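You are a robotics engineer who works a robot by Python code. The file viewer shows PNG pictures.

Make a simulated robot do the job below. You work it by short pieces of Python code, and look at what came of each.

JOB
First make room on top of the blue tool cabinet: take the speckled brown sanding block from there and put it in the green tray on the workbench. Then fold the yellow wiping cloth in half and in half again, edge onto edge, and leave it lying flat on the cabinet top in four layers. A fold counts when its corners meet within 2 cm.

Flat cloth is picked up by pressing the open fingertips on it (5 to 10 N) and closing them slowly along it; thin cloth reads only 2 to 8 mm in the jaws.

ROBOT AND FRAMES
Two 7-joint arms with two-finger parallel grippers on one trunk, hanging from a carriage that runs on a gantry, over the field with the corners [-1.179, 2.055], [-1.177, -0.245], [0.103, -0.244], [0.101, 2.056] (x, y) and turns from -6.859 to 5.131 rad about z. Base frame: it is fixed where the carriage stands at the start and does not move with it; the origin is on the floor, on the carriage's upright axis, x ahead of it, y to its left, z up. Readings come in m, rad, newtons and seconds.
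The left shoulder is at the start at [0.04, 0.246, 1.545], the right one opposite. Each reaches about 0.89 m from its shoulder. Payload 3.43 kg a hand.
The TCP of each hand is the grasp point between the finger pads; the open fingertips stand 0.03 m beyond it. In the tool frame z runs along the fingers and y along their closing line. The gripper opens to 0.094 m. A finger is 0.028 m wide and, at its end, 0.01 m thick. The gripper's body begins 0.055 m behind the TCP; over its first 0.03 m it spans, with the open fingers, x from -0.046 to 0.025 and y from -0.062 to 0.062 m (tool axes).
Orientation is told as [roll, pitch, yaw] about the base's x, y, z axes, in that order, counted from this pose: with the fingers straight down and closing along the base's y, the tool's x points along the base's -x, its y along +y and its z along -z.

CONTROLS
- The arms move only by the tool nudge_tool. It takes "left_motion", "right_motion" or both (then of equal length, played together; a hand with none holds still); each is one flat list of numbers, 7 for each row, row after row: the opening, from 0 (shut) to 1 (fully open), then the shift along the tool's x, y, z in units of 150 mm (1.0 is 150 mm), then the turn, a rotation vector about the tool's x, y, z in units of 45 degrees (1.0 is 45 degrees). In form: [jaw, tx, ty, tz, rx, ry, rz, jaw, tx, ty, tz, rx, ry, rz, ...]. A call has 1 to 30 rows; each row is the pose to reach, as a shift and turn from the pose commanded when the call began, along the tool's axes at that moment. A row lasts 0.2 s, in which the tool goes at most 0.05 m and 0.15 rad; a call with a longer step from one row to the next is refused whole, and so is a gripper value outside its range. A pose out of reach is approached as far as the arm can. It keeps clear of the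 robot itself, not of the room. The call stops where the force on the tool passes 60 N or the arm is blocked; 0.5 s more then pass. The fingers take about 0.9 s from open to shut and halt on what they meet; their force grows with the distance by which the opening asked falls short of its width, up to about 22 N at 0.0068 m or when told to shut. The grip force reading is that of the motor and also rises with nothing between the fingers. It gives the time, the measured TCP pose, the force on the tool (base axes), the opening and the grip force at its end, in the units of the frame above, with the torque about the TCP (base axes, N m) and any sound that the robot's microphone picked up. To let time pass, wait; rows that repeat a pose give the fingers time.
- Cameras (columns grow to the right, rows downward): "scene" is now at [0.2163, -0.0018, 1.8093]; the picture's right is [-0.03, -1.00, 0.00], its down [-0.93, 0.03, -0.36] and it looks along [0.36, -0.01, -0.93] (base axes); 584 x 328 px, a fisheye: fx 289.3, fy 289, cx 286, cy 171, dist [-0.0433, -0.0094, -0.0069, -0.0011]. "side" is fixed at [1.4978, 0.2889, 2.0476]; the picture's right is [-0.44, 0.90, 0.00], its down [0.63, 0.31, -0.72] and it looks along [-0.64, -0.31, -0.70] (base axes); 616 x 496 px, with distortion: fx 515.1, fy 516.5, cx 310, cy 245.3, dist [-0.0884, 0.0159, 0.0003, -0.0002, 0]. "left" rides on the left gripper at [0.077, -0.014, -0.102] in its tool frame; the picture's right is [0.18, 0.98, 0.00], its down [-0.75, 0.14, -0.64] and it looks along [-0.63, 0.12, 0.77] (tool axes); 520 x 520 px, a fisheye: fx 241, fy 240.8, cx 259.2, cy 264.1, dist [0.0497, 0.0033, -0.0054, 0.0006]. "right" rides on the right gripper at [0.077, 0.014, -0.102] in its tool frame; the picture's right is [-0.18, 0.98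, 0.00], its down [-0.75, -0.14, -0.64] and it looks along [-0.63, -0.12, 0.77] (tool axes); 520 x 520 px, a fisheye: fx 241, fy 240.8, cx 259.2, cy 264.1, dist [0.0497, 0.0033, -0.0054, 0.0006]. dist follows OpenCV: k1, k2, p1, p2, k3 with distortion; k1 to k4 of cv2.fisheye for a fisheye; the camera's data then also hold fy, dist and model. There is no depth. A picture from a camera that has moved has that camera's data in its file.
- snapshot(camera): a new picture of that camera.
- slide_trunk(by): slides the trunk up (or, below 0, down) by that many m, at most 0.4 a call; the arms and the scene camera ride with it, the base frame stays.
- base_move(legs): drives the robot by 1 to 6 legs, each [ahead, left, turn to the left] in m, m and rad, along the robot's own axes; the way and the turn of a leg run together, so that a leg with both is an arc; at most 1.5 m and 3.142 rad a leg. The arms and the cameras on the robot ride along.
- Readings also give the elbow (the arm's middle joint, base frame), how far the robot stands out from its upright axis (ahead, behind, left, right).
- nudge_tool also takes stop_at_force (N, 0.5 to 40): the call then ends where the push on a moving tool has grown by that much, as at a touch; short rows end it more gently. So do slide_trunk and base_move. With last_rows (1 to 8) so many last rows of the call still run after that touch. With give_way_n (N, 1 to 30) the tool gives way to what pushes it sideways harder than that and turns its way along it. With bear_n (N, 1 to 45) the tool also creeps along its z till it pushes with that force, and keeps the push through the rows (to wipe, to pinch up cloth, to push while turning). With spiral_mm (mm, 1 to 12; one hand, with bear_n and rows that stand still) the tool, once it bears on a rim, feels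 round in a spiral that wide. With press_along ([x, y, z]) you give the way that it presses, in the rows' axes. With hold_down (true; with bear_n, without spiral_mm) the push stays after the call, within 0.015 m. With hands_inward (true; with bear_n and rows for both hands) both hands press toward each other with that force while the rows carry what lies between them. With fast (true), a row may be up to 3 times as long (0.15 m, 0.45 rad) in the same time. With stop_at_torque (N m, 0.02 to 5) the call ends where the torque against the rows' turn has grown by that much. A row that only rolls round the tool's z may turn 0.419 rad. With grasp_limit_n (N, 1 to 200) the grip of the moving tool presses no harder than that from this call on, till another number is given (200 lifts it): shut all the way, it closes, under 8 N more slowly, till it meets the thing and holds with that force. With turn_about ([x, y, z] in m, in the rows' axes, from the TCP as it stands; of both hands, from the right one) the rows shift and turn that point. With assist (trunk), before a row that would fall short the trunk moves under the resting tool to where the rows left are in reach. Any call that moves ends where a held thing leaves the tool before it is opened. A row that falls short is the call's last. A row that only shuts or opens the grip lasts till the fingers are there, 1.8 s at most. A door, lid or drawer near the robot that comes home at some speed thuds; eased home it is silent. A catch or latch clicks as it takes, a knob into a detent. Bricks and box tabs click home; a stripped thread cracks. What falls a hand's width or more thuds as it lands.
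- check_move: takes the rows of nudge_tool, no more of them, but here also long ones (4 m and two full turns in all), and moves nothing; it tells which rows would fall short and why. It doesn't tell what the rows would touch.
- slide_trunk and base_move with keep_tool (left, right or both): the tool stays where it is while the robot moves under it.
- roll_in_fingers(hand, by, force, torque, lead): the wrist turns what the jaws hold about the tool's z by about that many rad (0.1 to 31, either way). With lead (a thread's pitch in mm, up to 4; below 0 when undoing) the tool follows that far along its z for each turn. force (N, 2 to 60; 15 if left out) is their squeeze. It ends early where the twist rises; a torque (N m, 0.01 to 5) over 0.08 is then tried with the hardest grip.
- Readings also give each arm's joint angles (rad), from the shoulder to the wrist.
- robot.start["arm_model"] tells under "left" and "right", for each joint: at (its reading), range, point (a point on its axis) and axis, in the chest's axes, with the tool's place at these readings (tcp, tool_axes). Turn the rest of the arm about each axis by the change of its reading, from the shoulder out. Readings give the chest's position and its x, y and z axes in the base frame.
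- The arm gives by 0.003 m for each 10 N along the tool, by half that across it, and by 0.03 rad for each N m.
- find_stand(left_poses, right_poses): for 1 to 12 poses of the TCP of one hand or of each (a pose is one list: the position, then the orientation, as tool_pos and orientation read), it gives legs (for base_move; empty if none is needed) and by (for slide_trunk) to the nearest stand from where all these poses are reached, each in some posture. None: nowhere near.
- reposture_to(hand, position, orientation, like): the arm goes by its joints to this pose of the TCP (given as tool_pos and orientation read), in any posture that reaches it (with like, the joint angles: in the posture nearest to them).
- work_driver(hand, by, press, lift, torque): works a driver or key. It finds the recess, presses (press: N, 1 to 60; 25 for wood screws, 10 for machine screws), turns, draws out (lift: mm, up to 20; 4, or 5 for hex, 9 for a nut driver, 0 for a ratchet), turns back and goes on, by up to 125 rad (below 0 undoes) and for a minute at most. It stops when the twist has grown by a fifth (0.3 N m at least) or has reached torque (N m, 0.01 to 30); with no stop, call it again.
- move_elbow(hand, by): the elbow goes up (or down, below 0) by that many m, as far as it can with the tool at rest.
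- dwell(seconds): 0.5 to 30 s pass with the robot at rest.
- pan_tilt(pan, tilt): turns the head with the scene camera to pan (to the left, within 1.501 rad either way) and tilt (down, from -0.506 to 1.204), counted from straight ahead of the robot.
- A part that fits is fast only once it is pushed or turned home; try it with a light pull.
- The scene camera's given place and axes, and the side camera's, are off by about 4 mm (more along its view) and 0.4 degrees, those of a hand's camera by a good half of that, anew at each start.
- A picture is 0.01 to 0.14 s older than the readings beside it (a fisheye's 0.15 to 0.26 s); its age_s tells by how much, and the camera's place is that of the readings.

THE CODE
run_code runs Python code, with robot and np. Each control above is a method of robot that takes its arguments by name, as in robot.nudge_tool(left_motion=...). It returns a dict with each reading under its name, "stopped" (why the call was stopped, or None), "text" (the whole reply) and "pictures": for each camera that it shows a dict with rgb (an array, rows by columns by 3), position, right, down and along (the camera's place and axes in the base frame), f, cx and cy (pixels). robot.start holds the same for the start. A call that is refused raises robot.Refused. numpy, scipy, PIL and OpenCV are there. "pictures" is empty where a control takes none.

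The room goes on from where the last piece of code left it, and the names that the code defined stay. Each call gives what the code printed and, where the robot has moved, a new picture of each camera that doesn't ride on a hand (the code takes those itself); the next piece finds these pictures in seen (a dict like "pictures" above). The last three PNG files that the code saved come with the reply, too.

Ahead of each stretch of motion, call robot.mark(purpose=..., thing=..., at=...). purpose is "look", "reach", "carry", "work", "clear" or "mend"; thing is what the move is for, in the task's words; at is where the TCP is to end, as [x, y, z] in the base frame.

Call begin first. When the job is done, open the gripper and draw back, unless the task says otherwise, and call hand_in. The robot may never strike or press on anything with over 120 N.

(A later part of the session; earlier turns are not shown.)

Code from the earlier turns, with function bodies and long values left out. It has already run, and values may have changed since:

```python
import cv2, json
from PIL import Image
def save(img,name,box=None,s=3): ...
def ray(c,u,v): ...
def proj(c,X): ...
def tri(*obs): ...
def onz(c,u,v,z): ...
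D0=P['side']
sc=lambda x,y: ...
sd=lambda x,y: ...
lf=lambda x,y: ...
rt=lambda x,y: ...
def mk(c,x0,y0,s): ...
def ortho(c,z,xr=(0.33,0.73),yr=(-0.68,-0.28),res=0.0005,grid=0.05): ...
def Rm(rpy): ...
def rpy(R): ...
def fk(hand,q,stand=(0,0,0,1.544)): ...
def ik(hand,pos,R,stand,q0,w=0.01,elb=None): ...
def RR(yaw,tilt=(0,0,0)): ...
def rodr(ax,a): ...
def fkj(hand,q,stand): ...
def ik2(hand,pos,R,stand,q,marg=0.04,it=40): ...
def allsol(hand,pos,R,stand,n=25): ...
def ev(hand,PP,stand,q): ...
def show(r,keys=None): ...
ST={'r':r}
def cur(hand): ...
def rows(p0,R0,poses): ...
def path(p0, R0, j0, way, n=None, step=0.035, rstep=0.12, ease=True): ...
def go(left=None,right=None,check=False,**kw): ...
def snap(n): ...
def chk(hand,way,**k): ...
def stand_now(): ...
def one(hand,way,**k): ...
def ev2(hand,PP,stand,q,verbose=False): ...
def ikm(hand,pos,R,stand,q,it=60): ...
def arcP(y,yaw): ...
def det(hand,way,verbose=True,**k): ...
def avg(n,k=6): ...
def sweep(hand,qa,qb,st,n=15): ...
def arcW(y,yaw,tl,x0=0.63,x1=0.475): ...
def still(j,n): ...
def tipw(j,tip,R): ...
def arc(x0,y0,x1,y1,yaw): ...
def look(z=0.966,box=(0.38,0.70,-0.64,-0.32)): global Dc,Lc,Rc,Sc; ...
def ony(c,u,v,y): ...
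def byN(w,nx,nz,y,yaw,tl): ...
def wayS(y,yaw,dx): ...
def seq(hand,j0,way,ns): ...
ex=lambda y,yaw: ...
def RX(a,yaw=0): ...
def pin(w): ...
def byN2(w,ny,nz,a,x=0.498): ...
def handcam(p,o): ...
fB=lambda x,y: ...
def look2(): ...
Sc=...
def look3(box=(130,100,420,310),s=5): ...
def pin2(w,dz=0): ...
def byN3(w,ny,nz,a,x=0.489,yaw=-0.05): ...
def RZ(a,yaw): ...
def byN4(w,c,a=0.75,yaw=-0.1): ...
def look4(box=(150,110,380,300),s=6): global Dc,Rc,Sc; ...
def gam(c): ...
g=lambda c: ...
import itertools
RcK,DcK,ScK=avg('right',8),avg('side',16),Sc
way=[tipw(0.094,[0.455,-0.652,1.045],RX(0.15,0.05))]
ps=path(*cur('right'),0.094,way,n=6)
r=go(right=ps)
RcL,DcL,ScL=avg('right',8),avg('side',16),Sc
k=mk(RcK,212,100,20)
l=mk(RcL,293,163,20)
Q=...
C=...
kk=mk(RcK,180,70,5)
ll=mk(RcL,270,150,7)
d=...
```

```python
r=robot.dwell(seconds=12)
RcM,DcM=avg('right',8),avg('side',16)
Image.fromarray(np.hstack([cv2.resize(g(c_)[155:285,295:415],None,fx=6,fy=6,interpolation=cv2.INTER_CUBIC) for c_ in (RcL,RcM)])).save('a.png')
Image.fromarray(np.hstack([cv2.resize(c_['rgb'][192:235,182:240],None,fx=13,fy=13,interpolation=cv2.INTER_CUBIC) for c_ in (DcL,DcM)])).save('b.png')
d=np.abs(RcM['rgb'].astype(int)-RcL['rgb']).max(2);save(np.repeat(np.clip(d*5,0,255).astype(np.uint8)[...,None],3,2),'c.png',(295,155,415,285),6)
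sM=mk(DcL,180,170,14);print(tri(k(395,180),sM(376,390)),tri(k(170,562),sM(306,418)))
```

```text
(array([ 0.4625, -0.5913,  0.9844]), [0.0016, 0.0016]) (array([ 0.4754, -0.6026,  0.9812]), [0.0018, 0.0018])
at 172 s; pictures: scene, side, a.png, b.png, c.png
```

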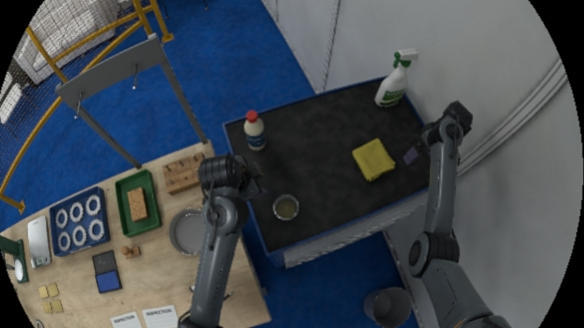

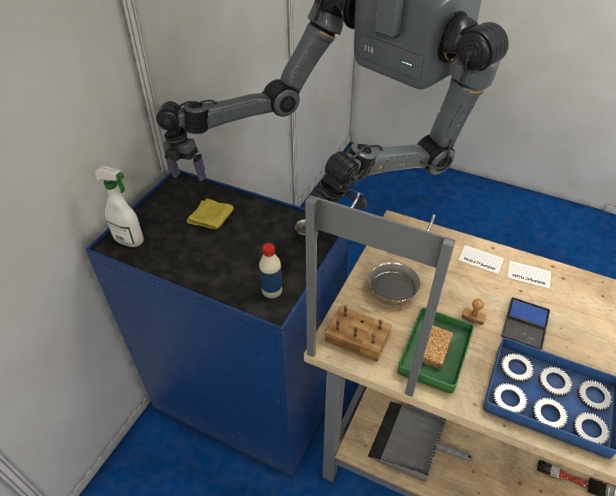

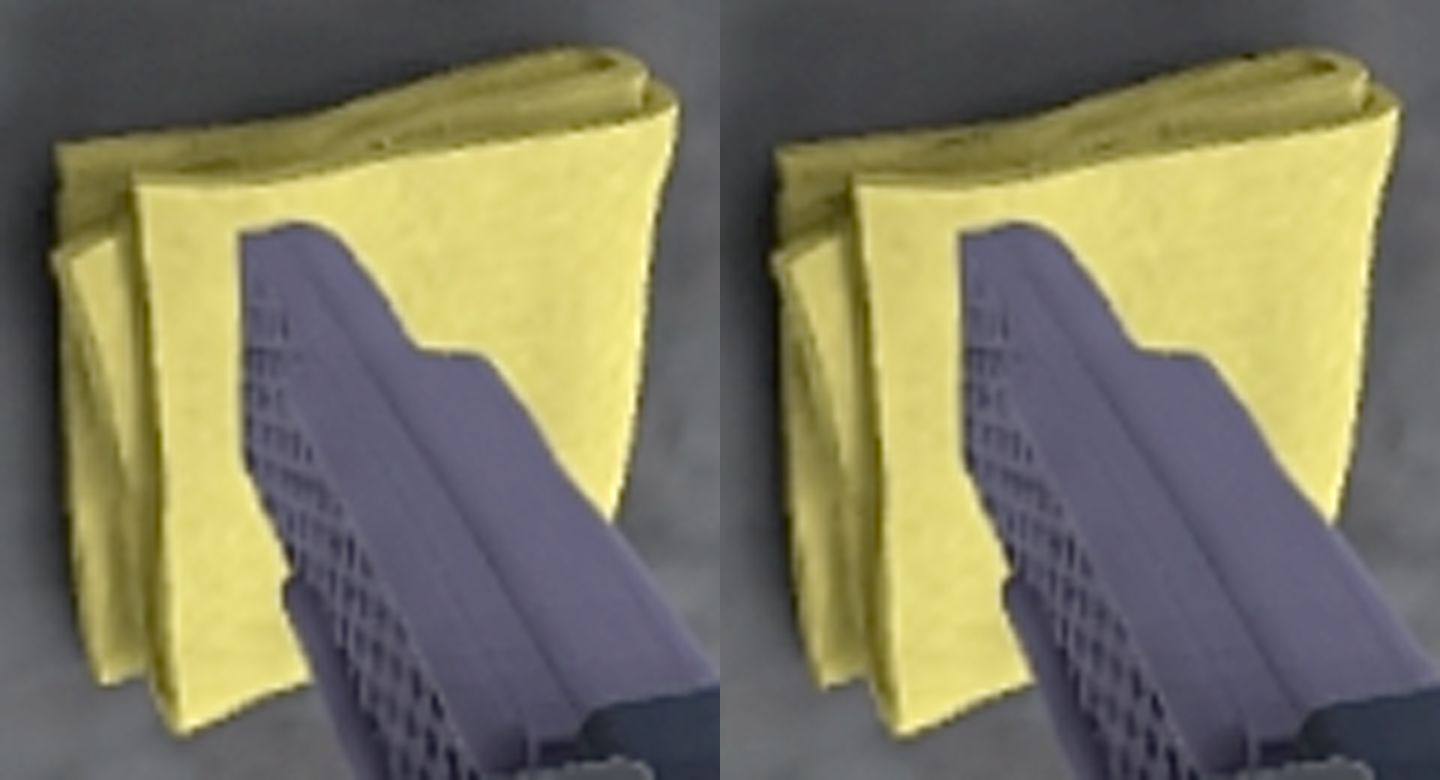

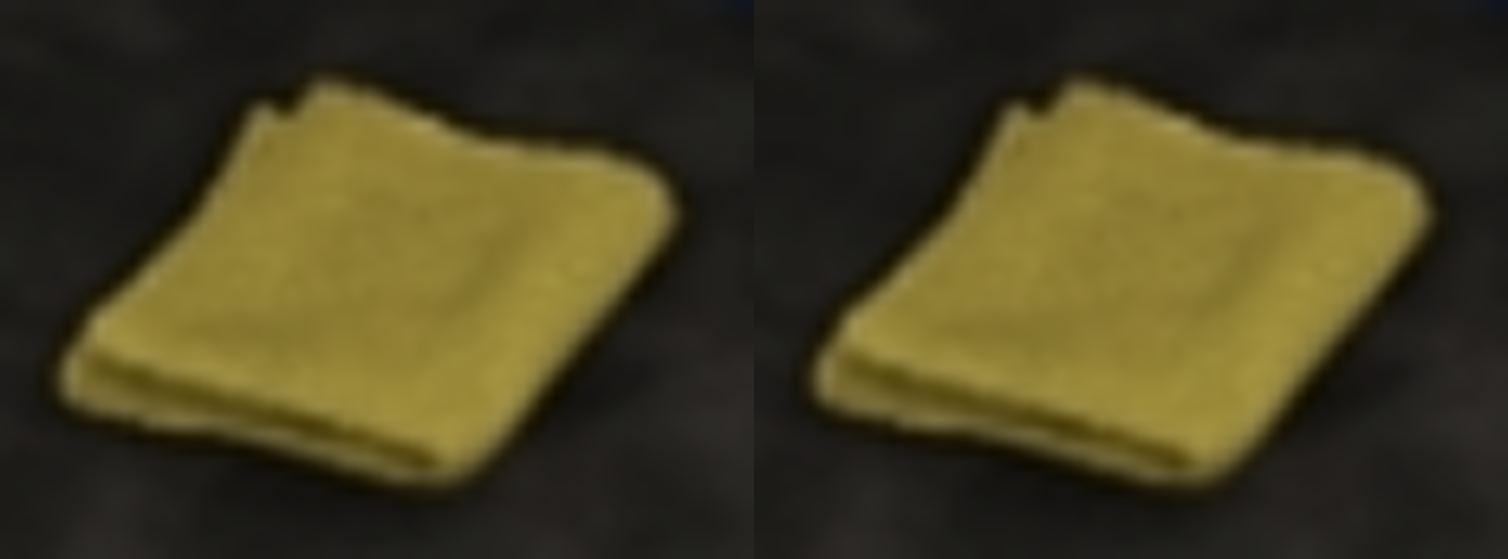

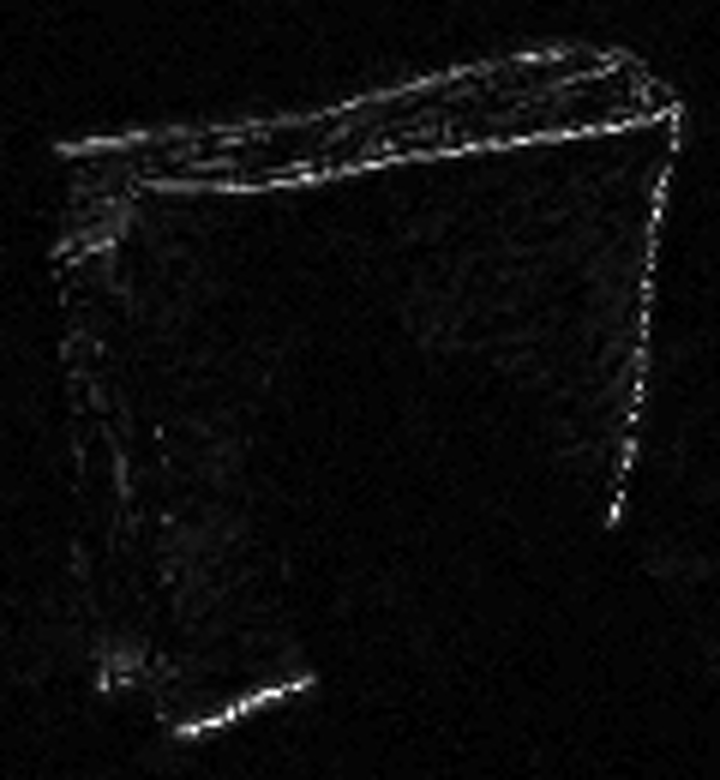

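```python
Rp=RZ(0.25,0.1)
way=[tipw(0.04,[0.470,-0.603,1.012],RZ(0.22,0.09)),tipw(0.003,[0.474,-0.588,0.993],Rp)]
ps=path(*cur('right'),0.094,way,n=8)
ps+=path(way[-1][1],Rp,0.003,[tipw(0.003,[0.474,-0.588,0.9775],Rp)],n=5)
print(go(right=ps,check=True))
robot.mark(purpose='work',thing='yellow wiping cloth',at=[float(x) for x in ps[-1][1]])
r=go(right=ps)
p,R=cur('right');t=p+0.03*R[:,2];print('tip',t.round(4),r['right_force'])
if t[2]>0.9762:
    r=go(right=path(p,R,0.003,[(0.003,p+[0,0,0.9755-t[2]],R)],n=2,ease=False))
    p,R=cur('right');t=p+0.03*R[:,2];print('tip',t.round(4),r['right_force'])
show(r,'left')
look4((150,130,400,340),5)
```

```text
every row is in reach
tip [ 0.4713 -0.586   0.9798] [0.5, 0.5, 0.4]
tip [ 0.4729 -0.5876  0.9748] [0.1, -0.2, 1.3]
stopped None
time_s 176.0
right_tool_pos [0.4738, -0.595, 1.0039]
right_orientation [0.251, 0.003, 0.104]
right_force [0.1, -0.2, 1.3]
right_gripper_width 0.0183
right_grip_force 0.9
right_joint angles [0.531, 0.031, 0.33, 0.988, 0.429, -1.681, -1.15]
right_elbow [0.2063, -0.4147, 1.2483]
robot x, y, heading [0.073, -0.086, -0.324]
chest position [0.0704, -0.0858, 1.5246]
at 176 s; pictures: scene, side, a.png, b.png, c.png
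```

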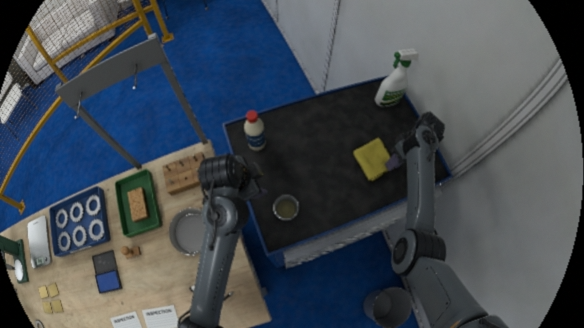

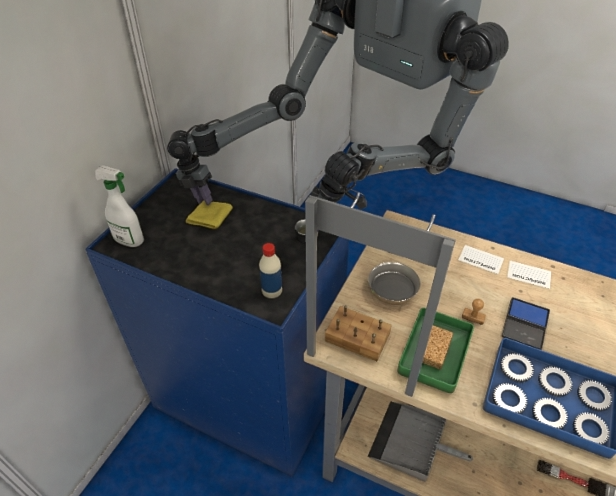

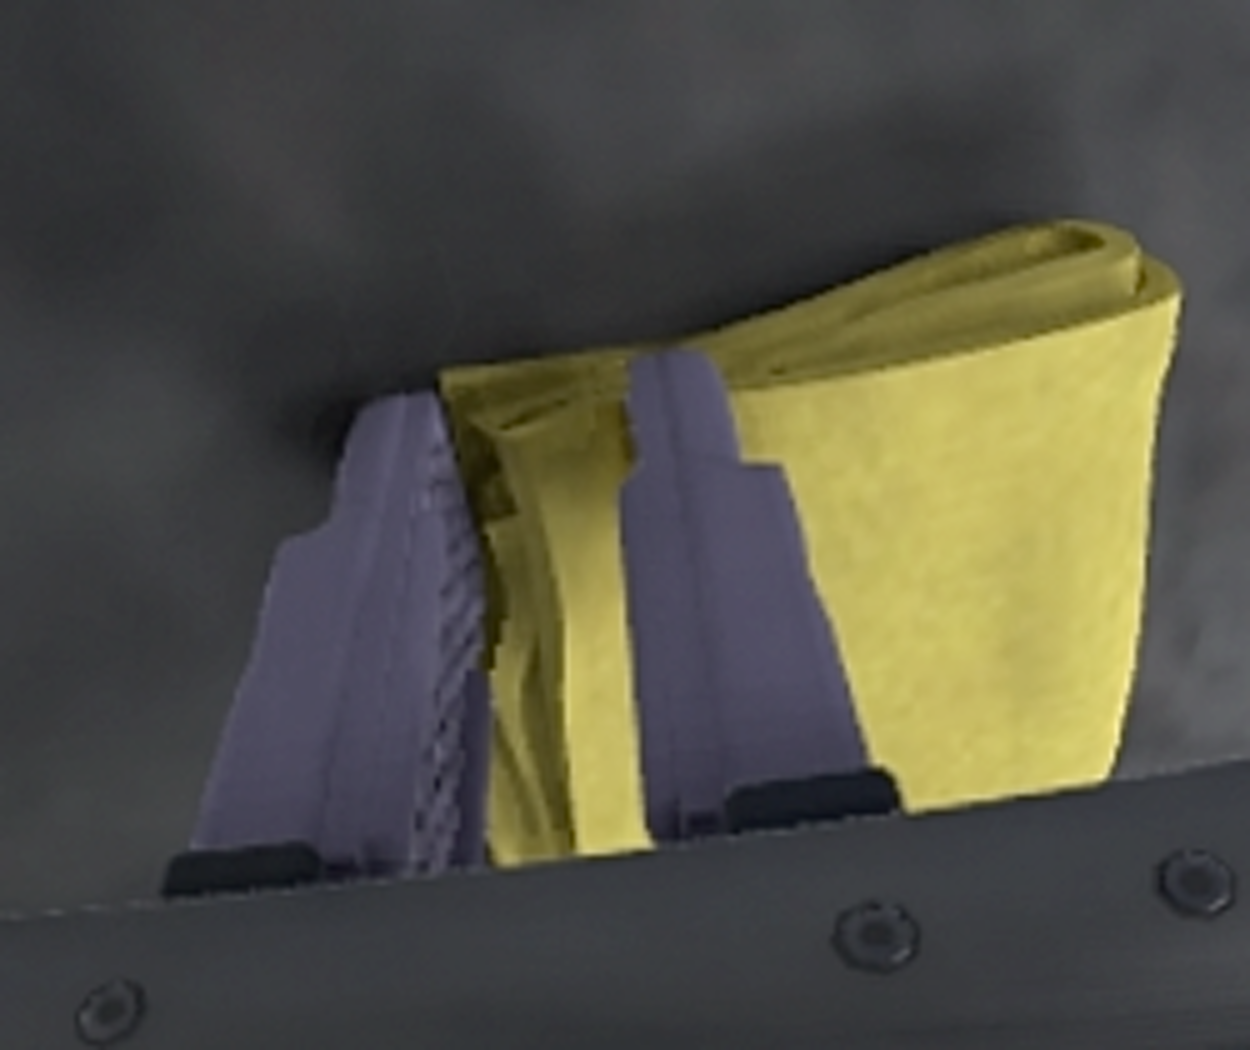

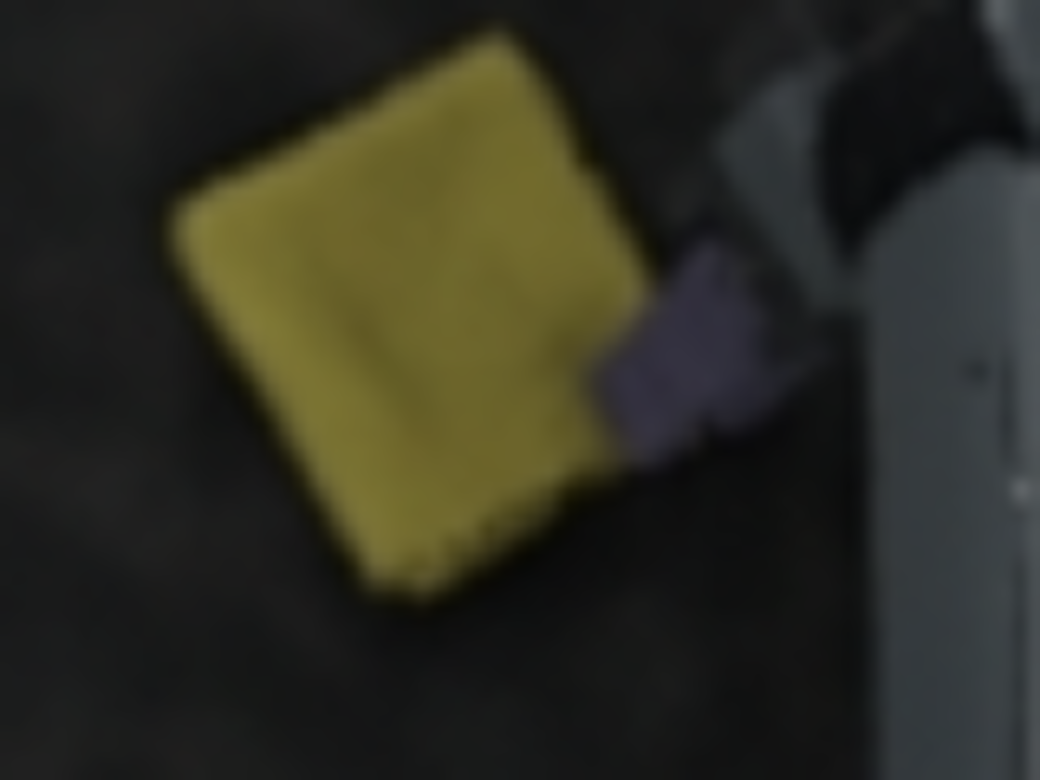

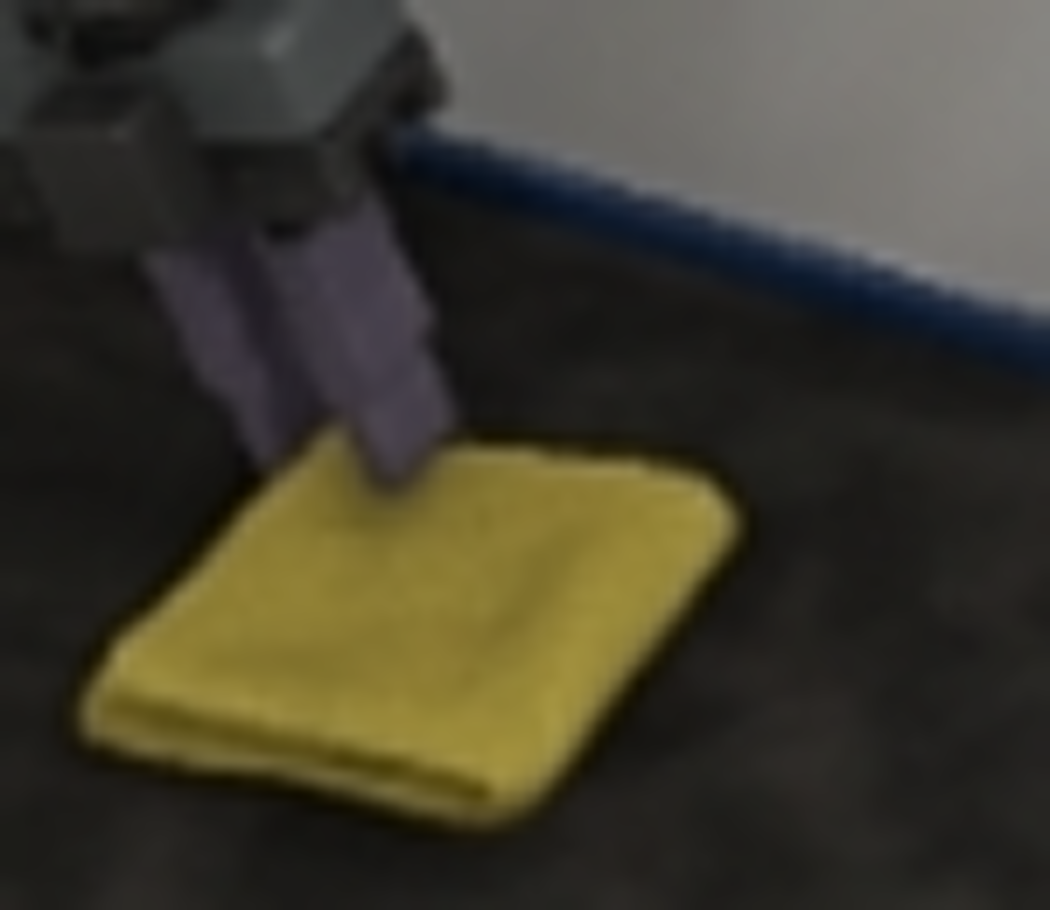

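```python
p,R=cur('right');t=p+0.03*R[:,2]
way=[tipw(0.022,t+[0,0,0.016],R),tipw(0.06,[0.495,-0.590,1.018],RZ(0.12,0.1)),tipw(0.094,[0.525,-0.588,1.035],RZ(0,0.1))]
ps=path(p,R,0.022,way,n=9)
print(go(right=ps,check=True))
robot.mark(purpose='clear',thing='yellow wiping cloth',at=[float(x) for x in way[-1][1]])
r=go(right=ps,grasp_limit_n=200);show(r,'left')
look4((180,70,420,270),5)
RcN,DcN=avg('right',8),avg('side',16)
Image.fromarray(np.hstack([ortho(gam(RcN),z,(0.43,0.59),(-0.63,-0.47),0.0002,0.01) for z in (0.965,0.98)])).save('b.png')
```

```text
every row is in reach
stopped None
time_s 178.3
right_tool_pos [0.5255, -0.586, 1.0637]
right_orientation [-0.005, 0.0, 0.096]
right_force [-0.1, -0.2, -0.2]
right_gripper_width 0.094
right_grip_force 0.1
right_joint angles [0.536, 0.073, 0.016, 1.129, 0.503, -1.676, -0.972]
right_elbow [0.2095, -0.4225, 1.2519]
robot x, y, heading [0.073, -0.086, -0.324]
chest position [0.0704, -0.0858, 1.5246]
at 178 s; pictures: scene, side, a.png, c.png, b.png
```

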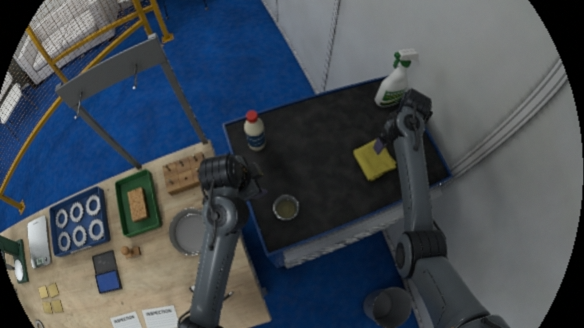

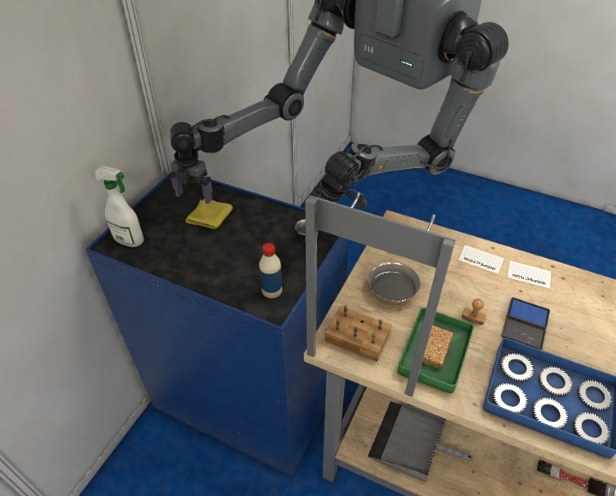

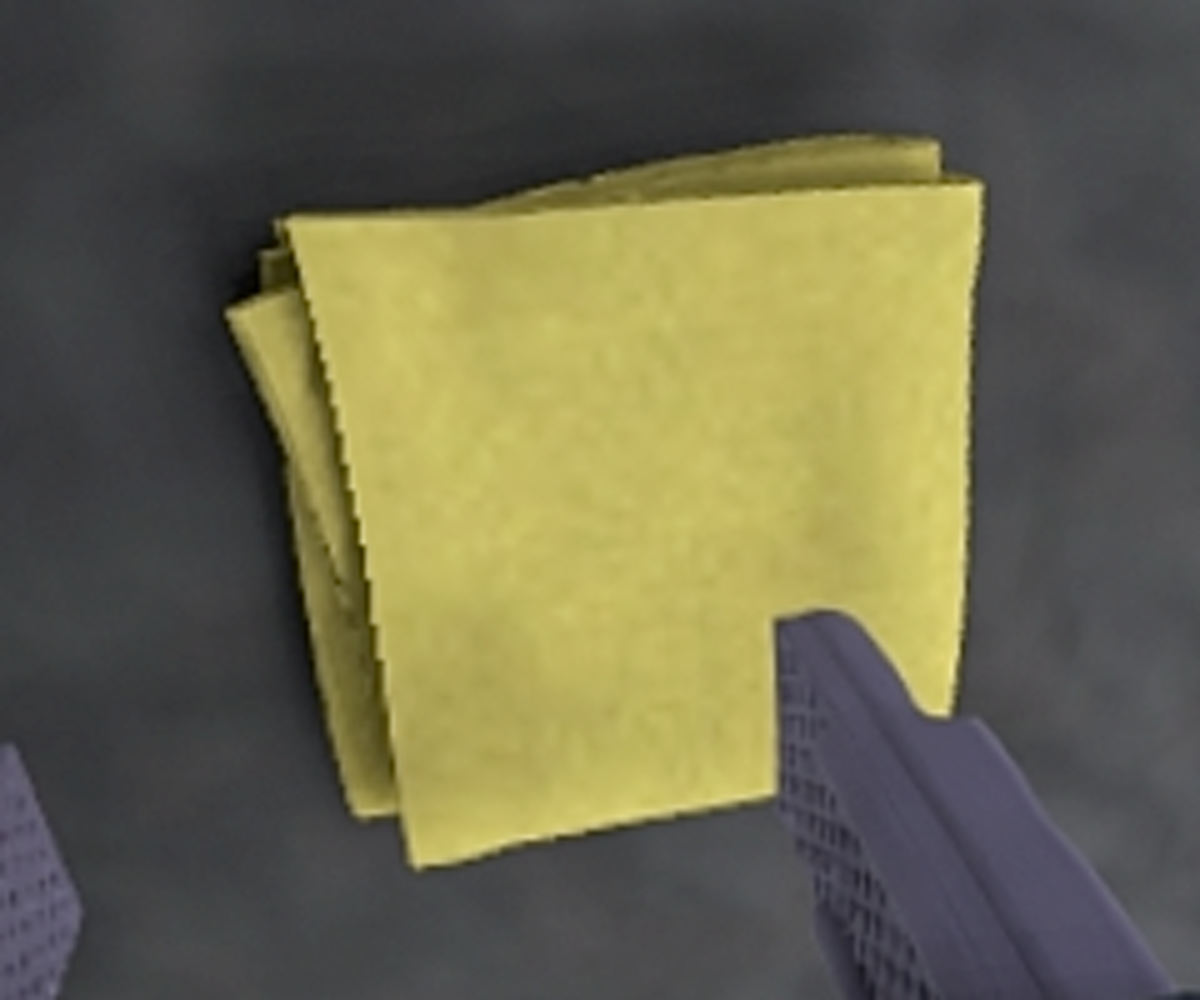

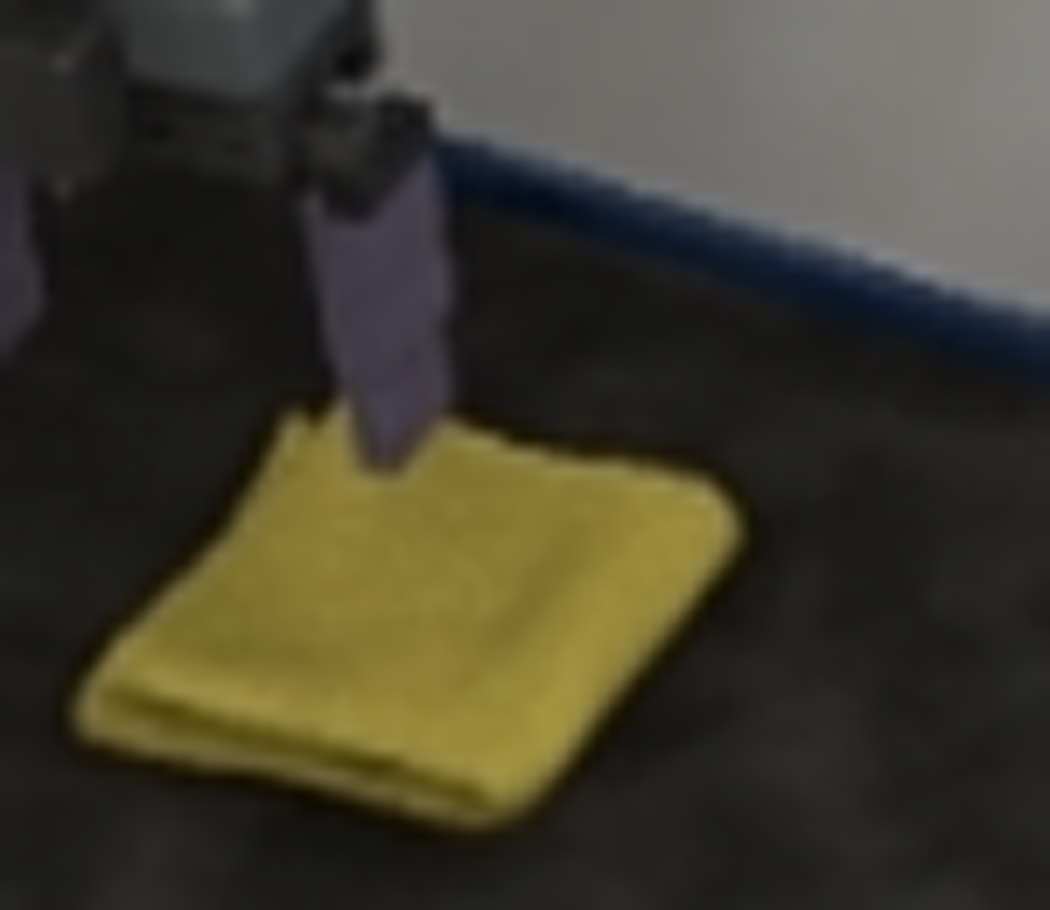

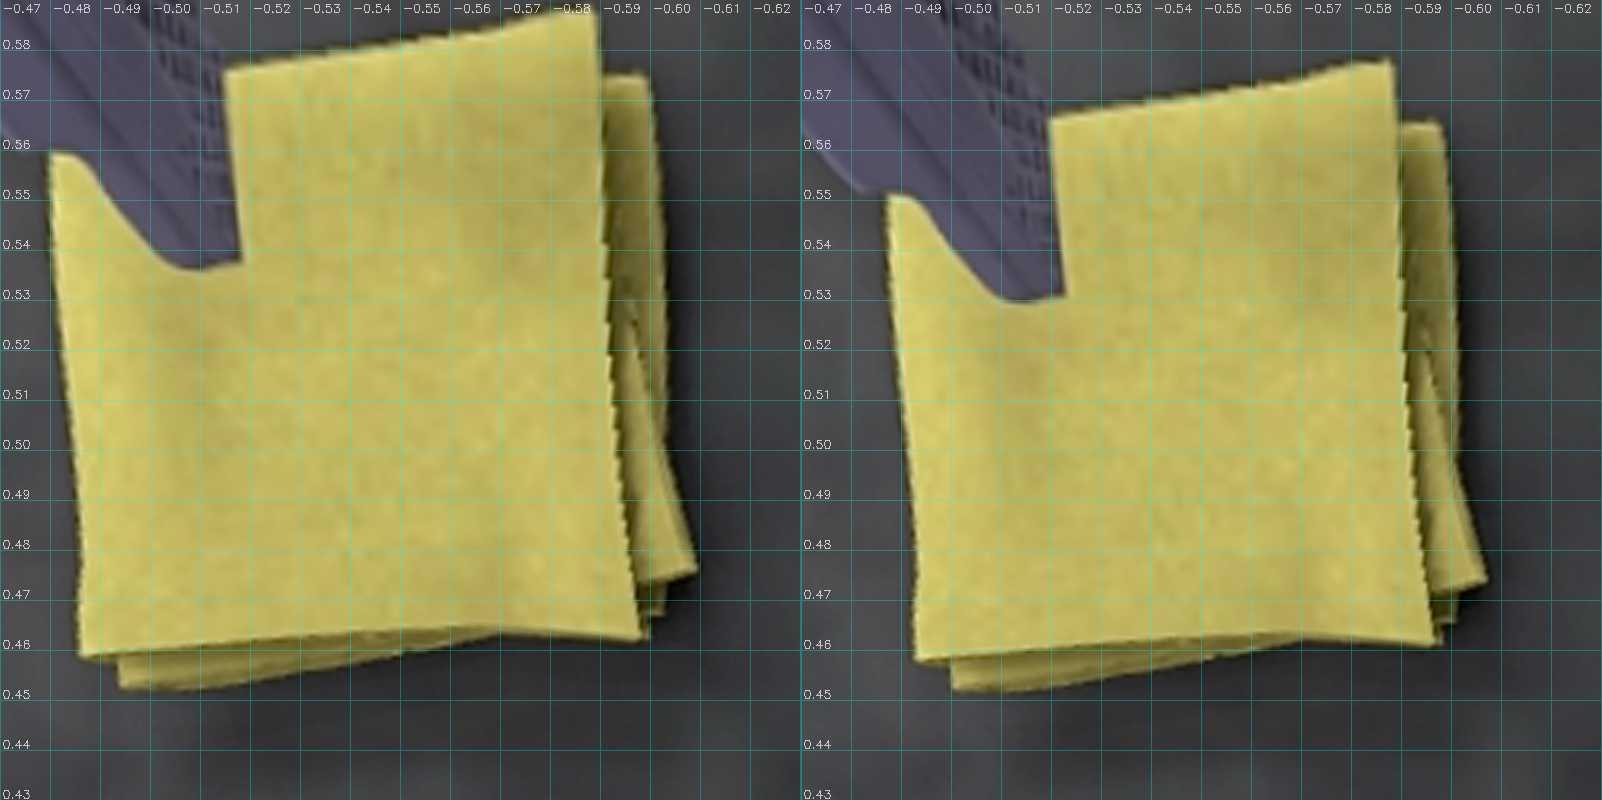

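```python
way=[tipw(0.094,[0.455,-0.660,1.045],RZ(0.15,0.07))]
ps=path(*cur('right'),0.094,way,n=6)
print(go(right=ps,check=True))
robot.mark(purpose='clear',thing='yellow wiping cloth',at=[float(x) for x in way[-1][1]])
r=go(right=ps);show(r,'left')
look4((270,150,450,310),7)
RcO,DcO=avg('right',8),avg('side',16)
Image.fromarray(np.hstack([cv2.resize(g(RcN)[104:144,218:258],None,fx=20,fy=20,interpolation=cv2.INTER_CUBIC),cv2.resize(g(RcO)[165:205,295:335],None,fx=20,fy=20,interpolation=cv2.INTER_CUBIC)])).save('b.png')
```

```text
every row is in reach
stopped None
time_s 180.0
right_tool_pos [0.4572, -0.6645, 1.0737]
right_orientation [0.151, -0.003, 0.074]
right_force [0.3, 0.2, -0.1]
right_gripper_width 0.094
right_grip_force 0.1
right_joint angles [0.529, 0.152, 0.291, 1.141, 0.408, -1.808, -1.131]
right_elbow [0.1961, -0.4519, 1.2529]
robot x, y, heading [0.073, -0.086, -0.324]
chest position [0.0704, -0.0857, 1.5246]
at 180 s; pictures: scene, side, a.png, c.png, b.png
```

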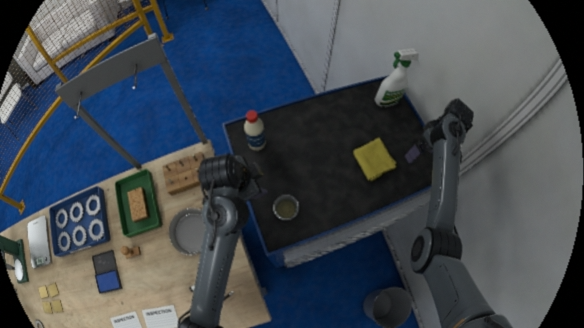

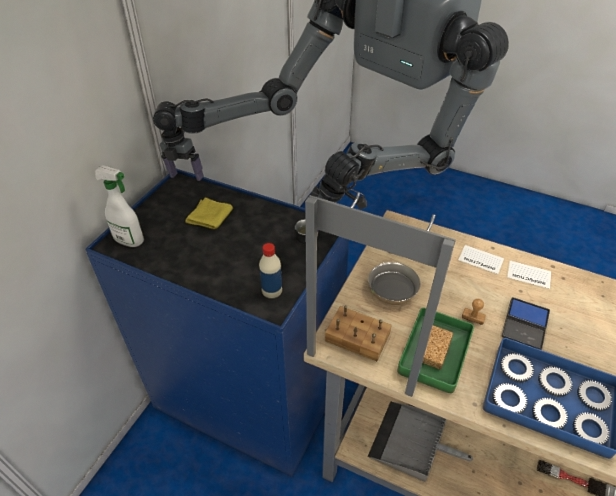

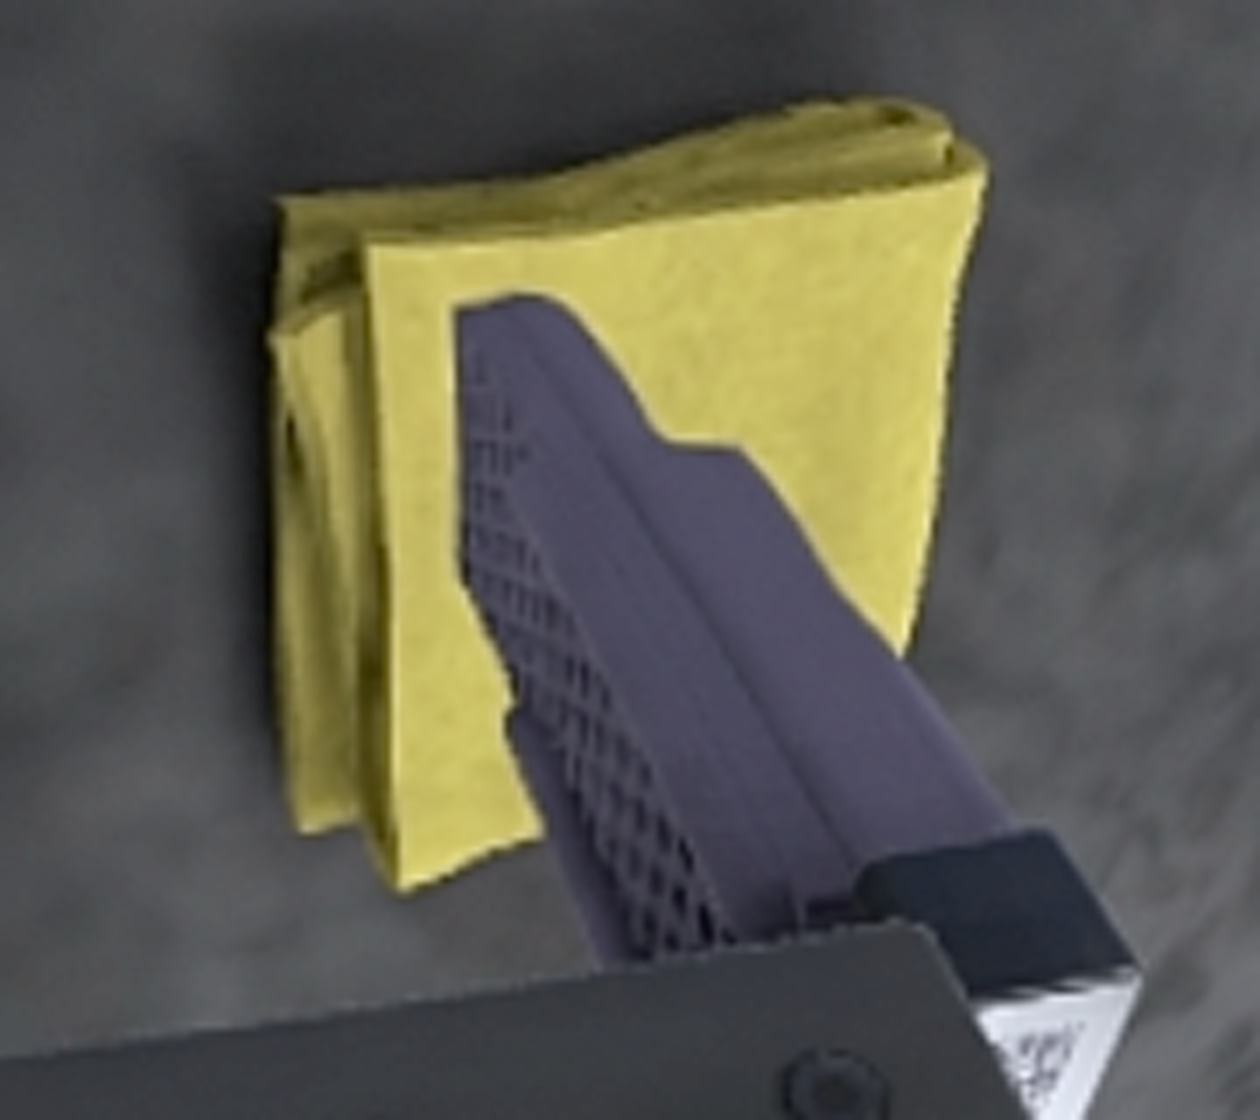

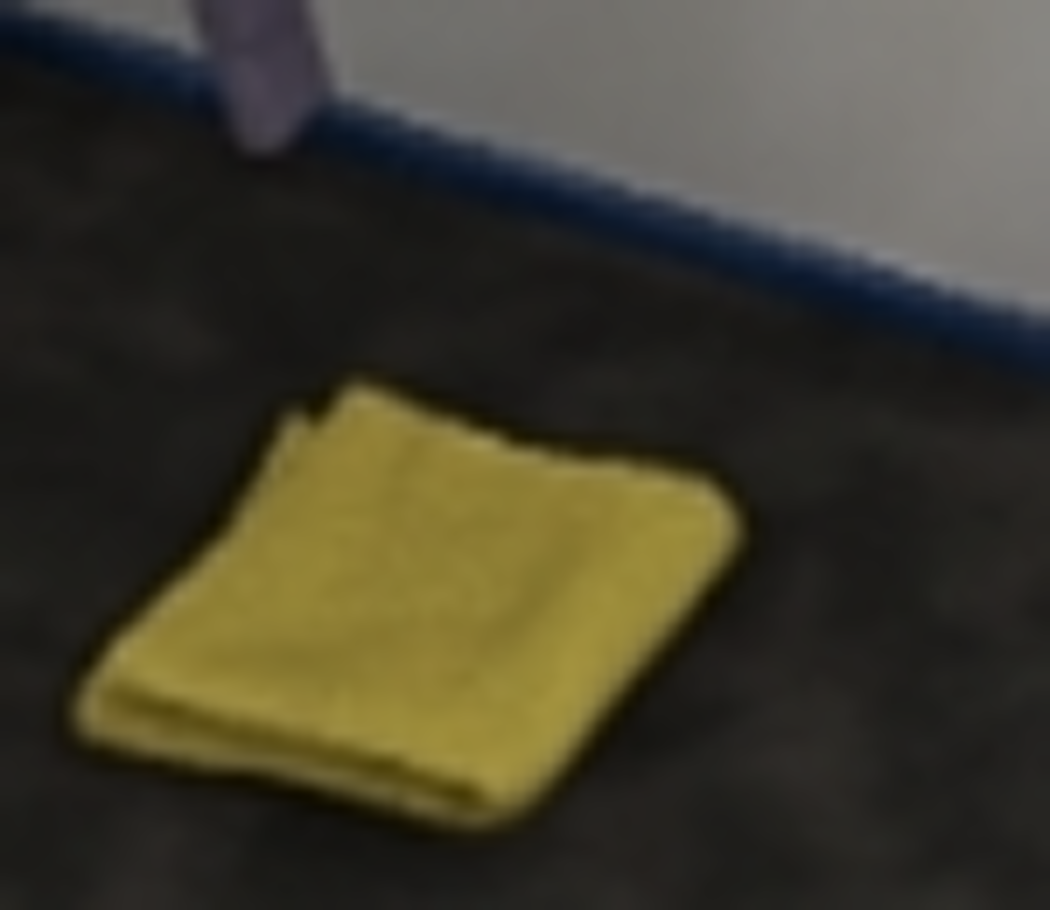

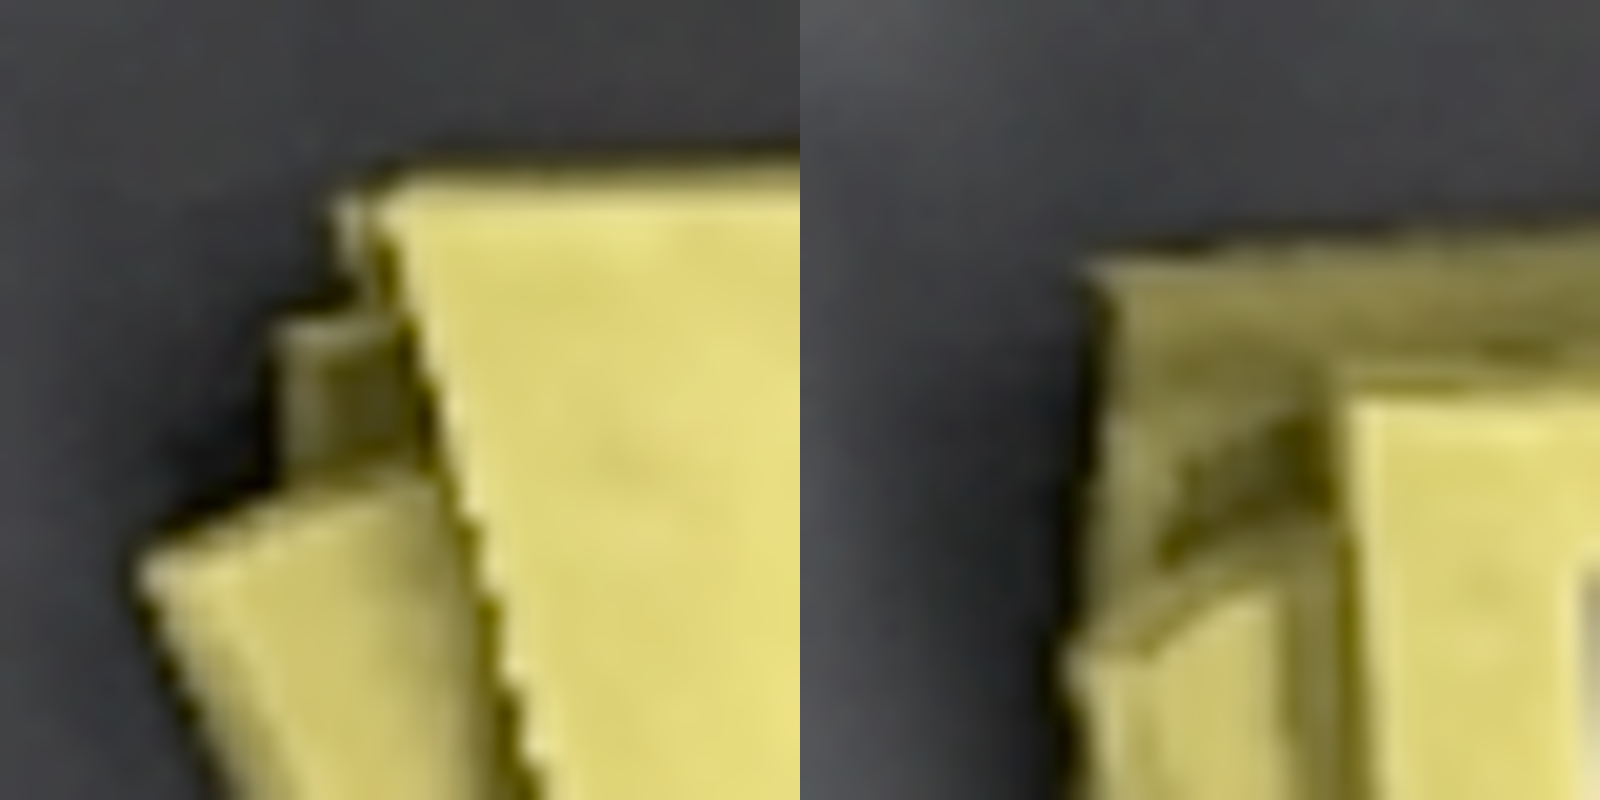

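```python
k=mk(RcN,218,104,20);l=mk(RcO,295,165,20)
Q={'C4top':tri(k(378,195),l(548,397)),'C4bot':tri(k(378,182),l(532,365)),'C3top':tri(k(175,575),l(335,662)),'C3bot':tri(k(132,562),l(262,650)),'C1bot':tri(k(332,195),l(283,258))}
for a_,v in Q.items(): print(a_,v)
C={'C1':Q['C1bot'][0]+[0,0,0.0016],'C2':onz(*k(275,320),Q['C1bot'][0][2]+0.0055),'C3':(Q['C3top'][0]+Q['C3bot'][0])/2,'C4':(Q['C4top'][0]+Q['C4bot'][0])/2}
for a_,b_ in itertools.combinations(C,2):
    d=C[a_]-C[b_];print(a_,b_,(d*1000).round(1),'xy %.1f 3d %.1f'%(1000*np.linalg.norm(d[:2]),1000*np.linalg.norm(d)))
sO=mk(DcO,180,170,14);print(tri(k(378,195),sO(358,380)),tri(k(150,568),sO(295,410)))
```

```text
C4top (array([ 0.4603, -0.5958,  0.9879]), [0.0004, 0.0004])
C4bot (array([ 0.4598, -0.5958,  0.9857]), [0.0006, 0.0006])
C3top (array([ 0.4732, -0.6049,  0.9852]), [0.0005, 0.0005])
C3bot (array([ 0.4733, -0.6071,  0.9819]), [0.0002, 0.0002])
C1bot (array([ 0.4617, -0.5998,  0.9634]), [0.0005, 0.0005])
C1 C2 [-4.7  2.5 -3.9] xy 5.3 3d 6.6
C1 C3 [-11.6   6.2 -18.5] xy 13.1 3d 22.7
C1 C4 [  1.7  -4.  -21.8] xy 4.3 3d 22.2
C2 C3 [ -6.9   3.7 -14.6] xy 7.8 3d 16.6
C2 C4 [  6.4  -6.5 -17.9] xy 9.1 3d 20.1
C3 C4 [ 13.2 -10.2  -3.3] xy 16.7 3d 17.0
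(array([ 0.4616, -0.5974,  0.9845]), [0.0013, 0.0013]) (array([ 0.4744, -0.6075,  0.9812]), [0.001, 0.001])
at 180 s; pictures: none, as the robot has not moved
```

```python
p,R=cur('right')
ps=path(p,R,0.094,[(0.094,p+[-0.01,0.0,0.06],R)],n=4)
t=go(right=ps,check=True);print(t)
if t.startswith('every'):
    robot.mark(purpose='clear',thing='yellow wiping cloth',at=[float(x) for x in ps[-1][1]])
    r=go(right=ps);show(r)
DcP=avg('side',8)
d=np.abs(cv2.GaussianBlur(DcP['rgb'],(3,3),0).astype(int)-cv2.GaussianBlur(np.ascontiguousarray(D0['rgb']),(3,3),0).astype(int)).max(2)
Image.fromarray(np.hstack([DcP['rgb'],np.repeat(np.clip(d*4,0,255).astype(np.uint8)[...,None],3,2)])).save('a.png')
save(avg('right',6)['rgb'],'b.png',(220,130,460,320),5)
```

```text
every row is in reach
stopped None
time_s 181.2
left_tool_pos [0.5299, -0.1594, 1.0995]
left_orientation [0.112, -0.317, -1.47]
left_force [0.4, 0.5, 0.0]
left_gripper_width 0.0544
left_grip_force 0.1
left_joint angles [0.007, -0.148, -0.302, 1.874, 0.377, -1.63, -1.213]
left_elbow [0.1981, 0.0668, 1.1886]
right_tool_pos [0.4467, -0.6624, 1.1331]
right_orientation [0.149, -0.003, 0.074]
right_force [0.5, 0.2, 0.2]
right_gripper_width 0.094
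right_grip_force 0.1
right_joint angles [0.508, 0.22, 0.195, 1.311, 0.52, -1.997, -1.175]
right_elbow [0.1838, -0.4687, 1.2505]
robot x, y, heading [0.073, -0.086, -0.324]
chest position [0.0707, -0.0857, 1.5237]
at 181 s; pictures: scene, side, a.png, b.png
```

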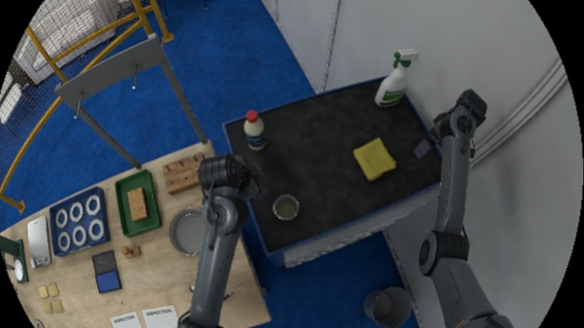

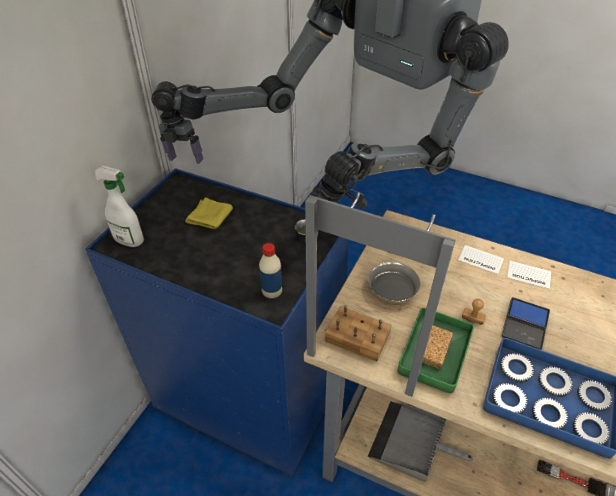

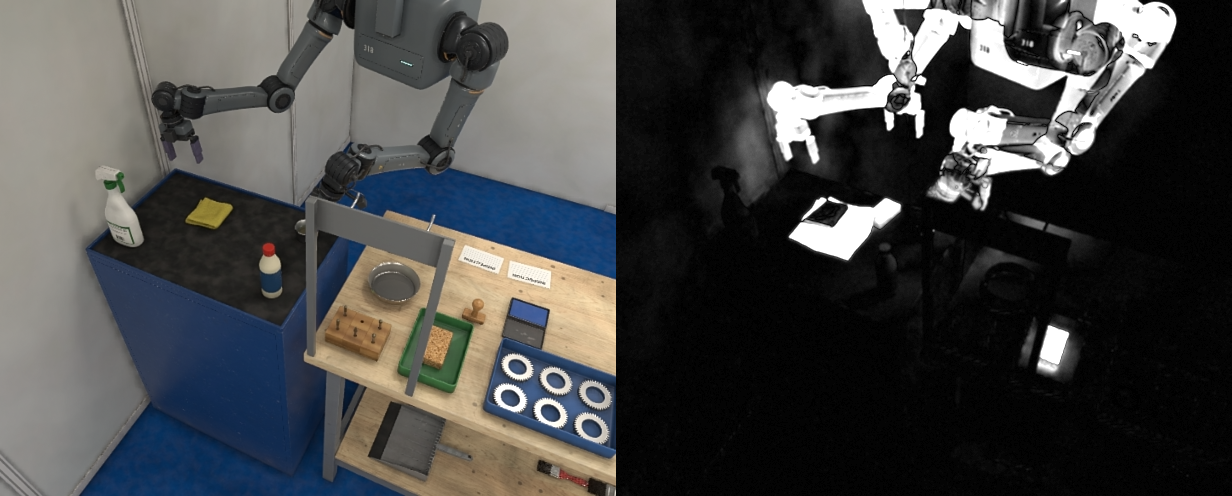

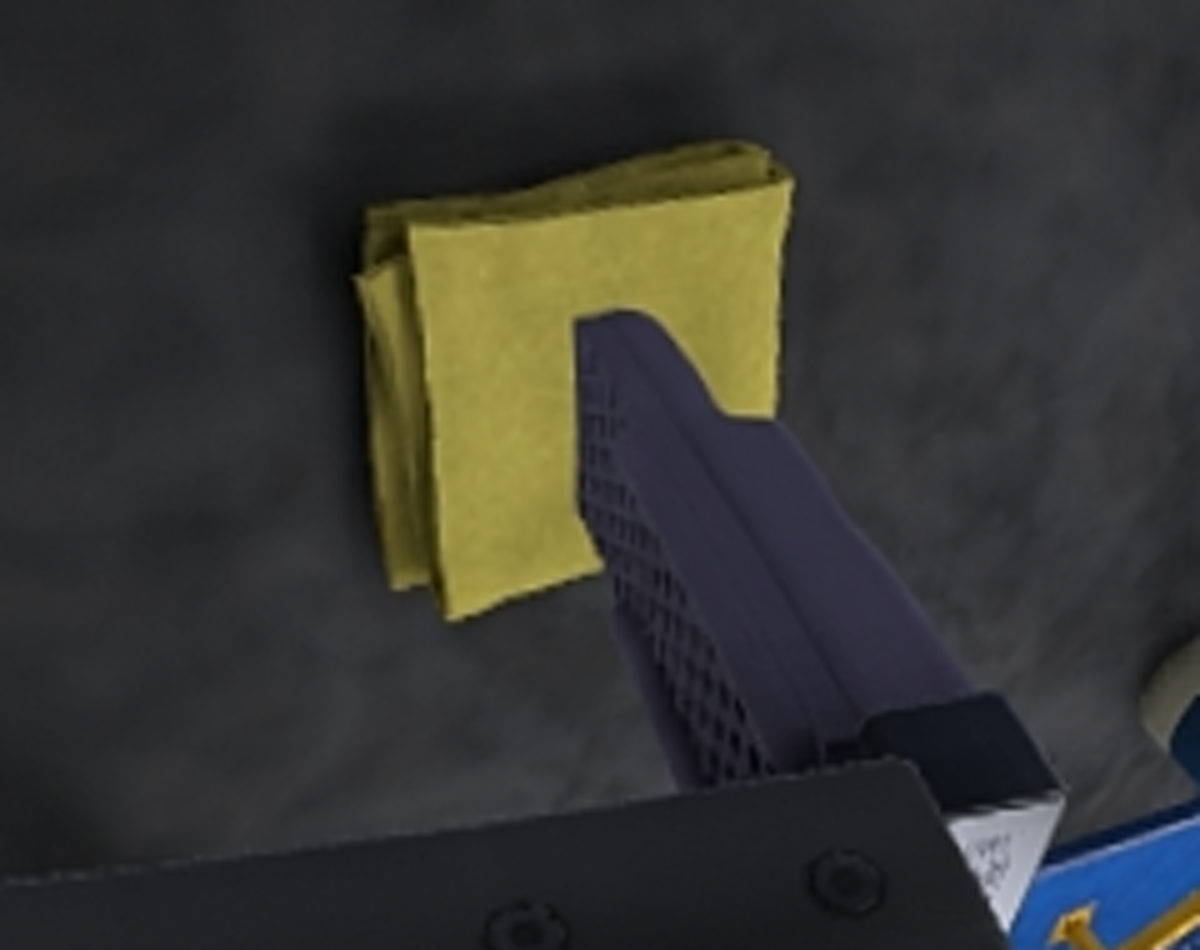

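Request:
hand_in()

```text
Handed in.
```

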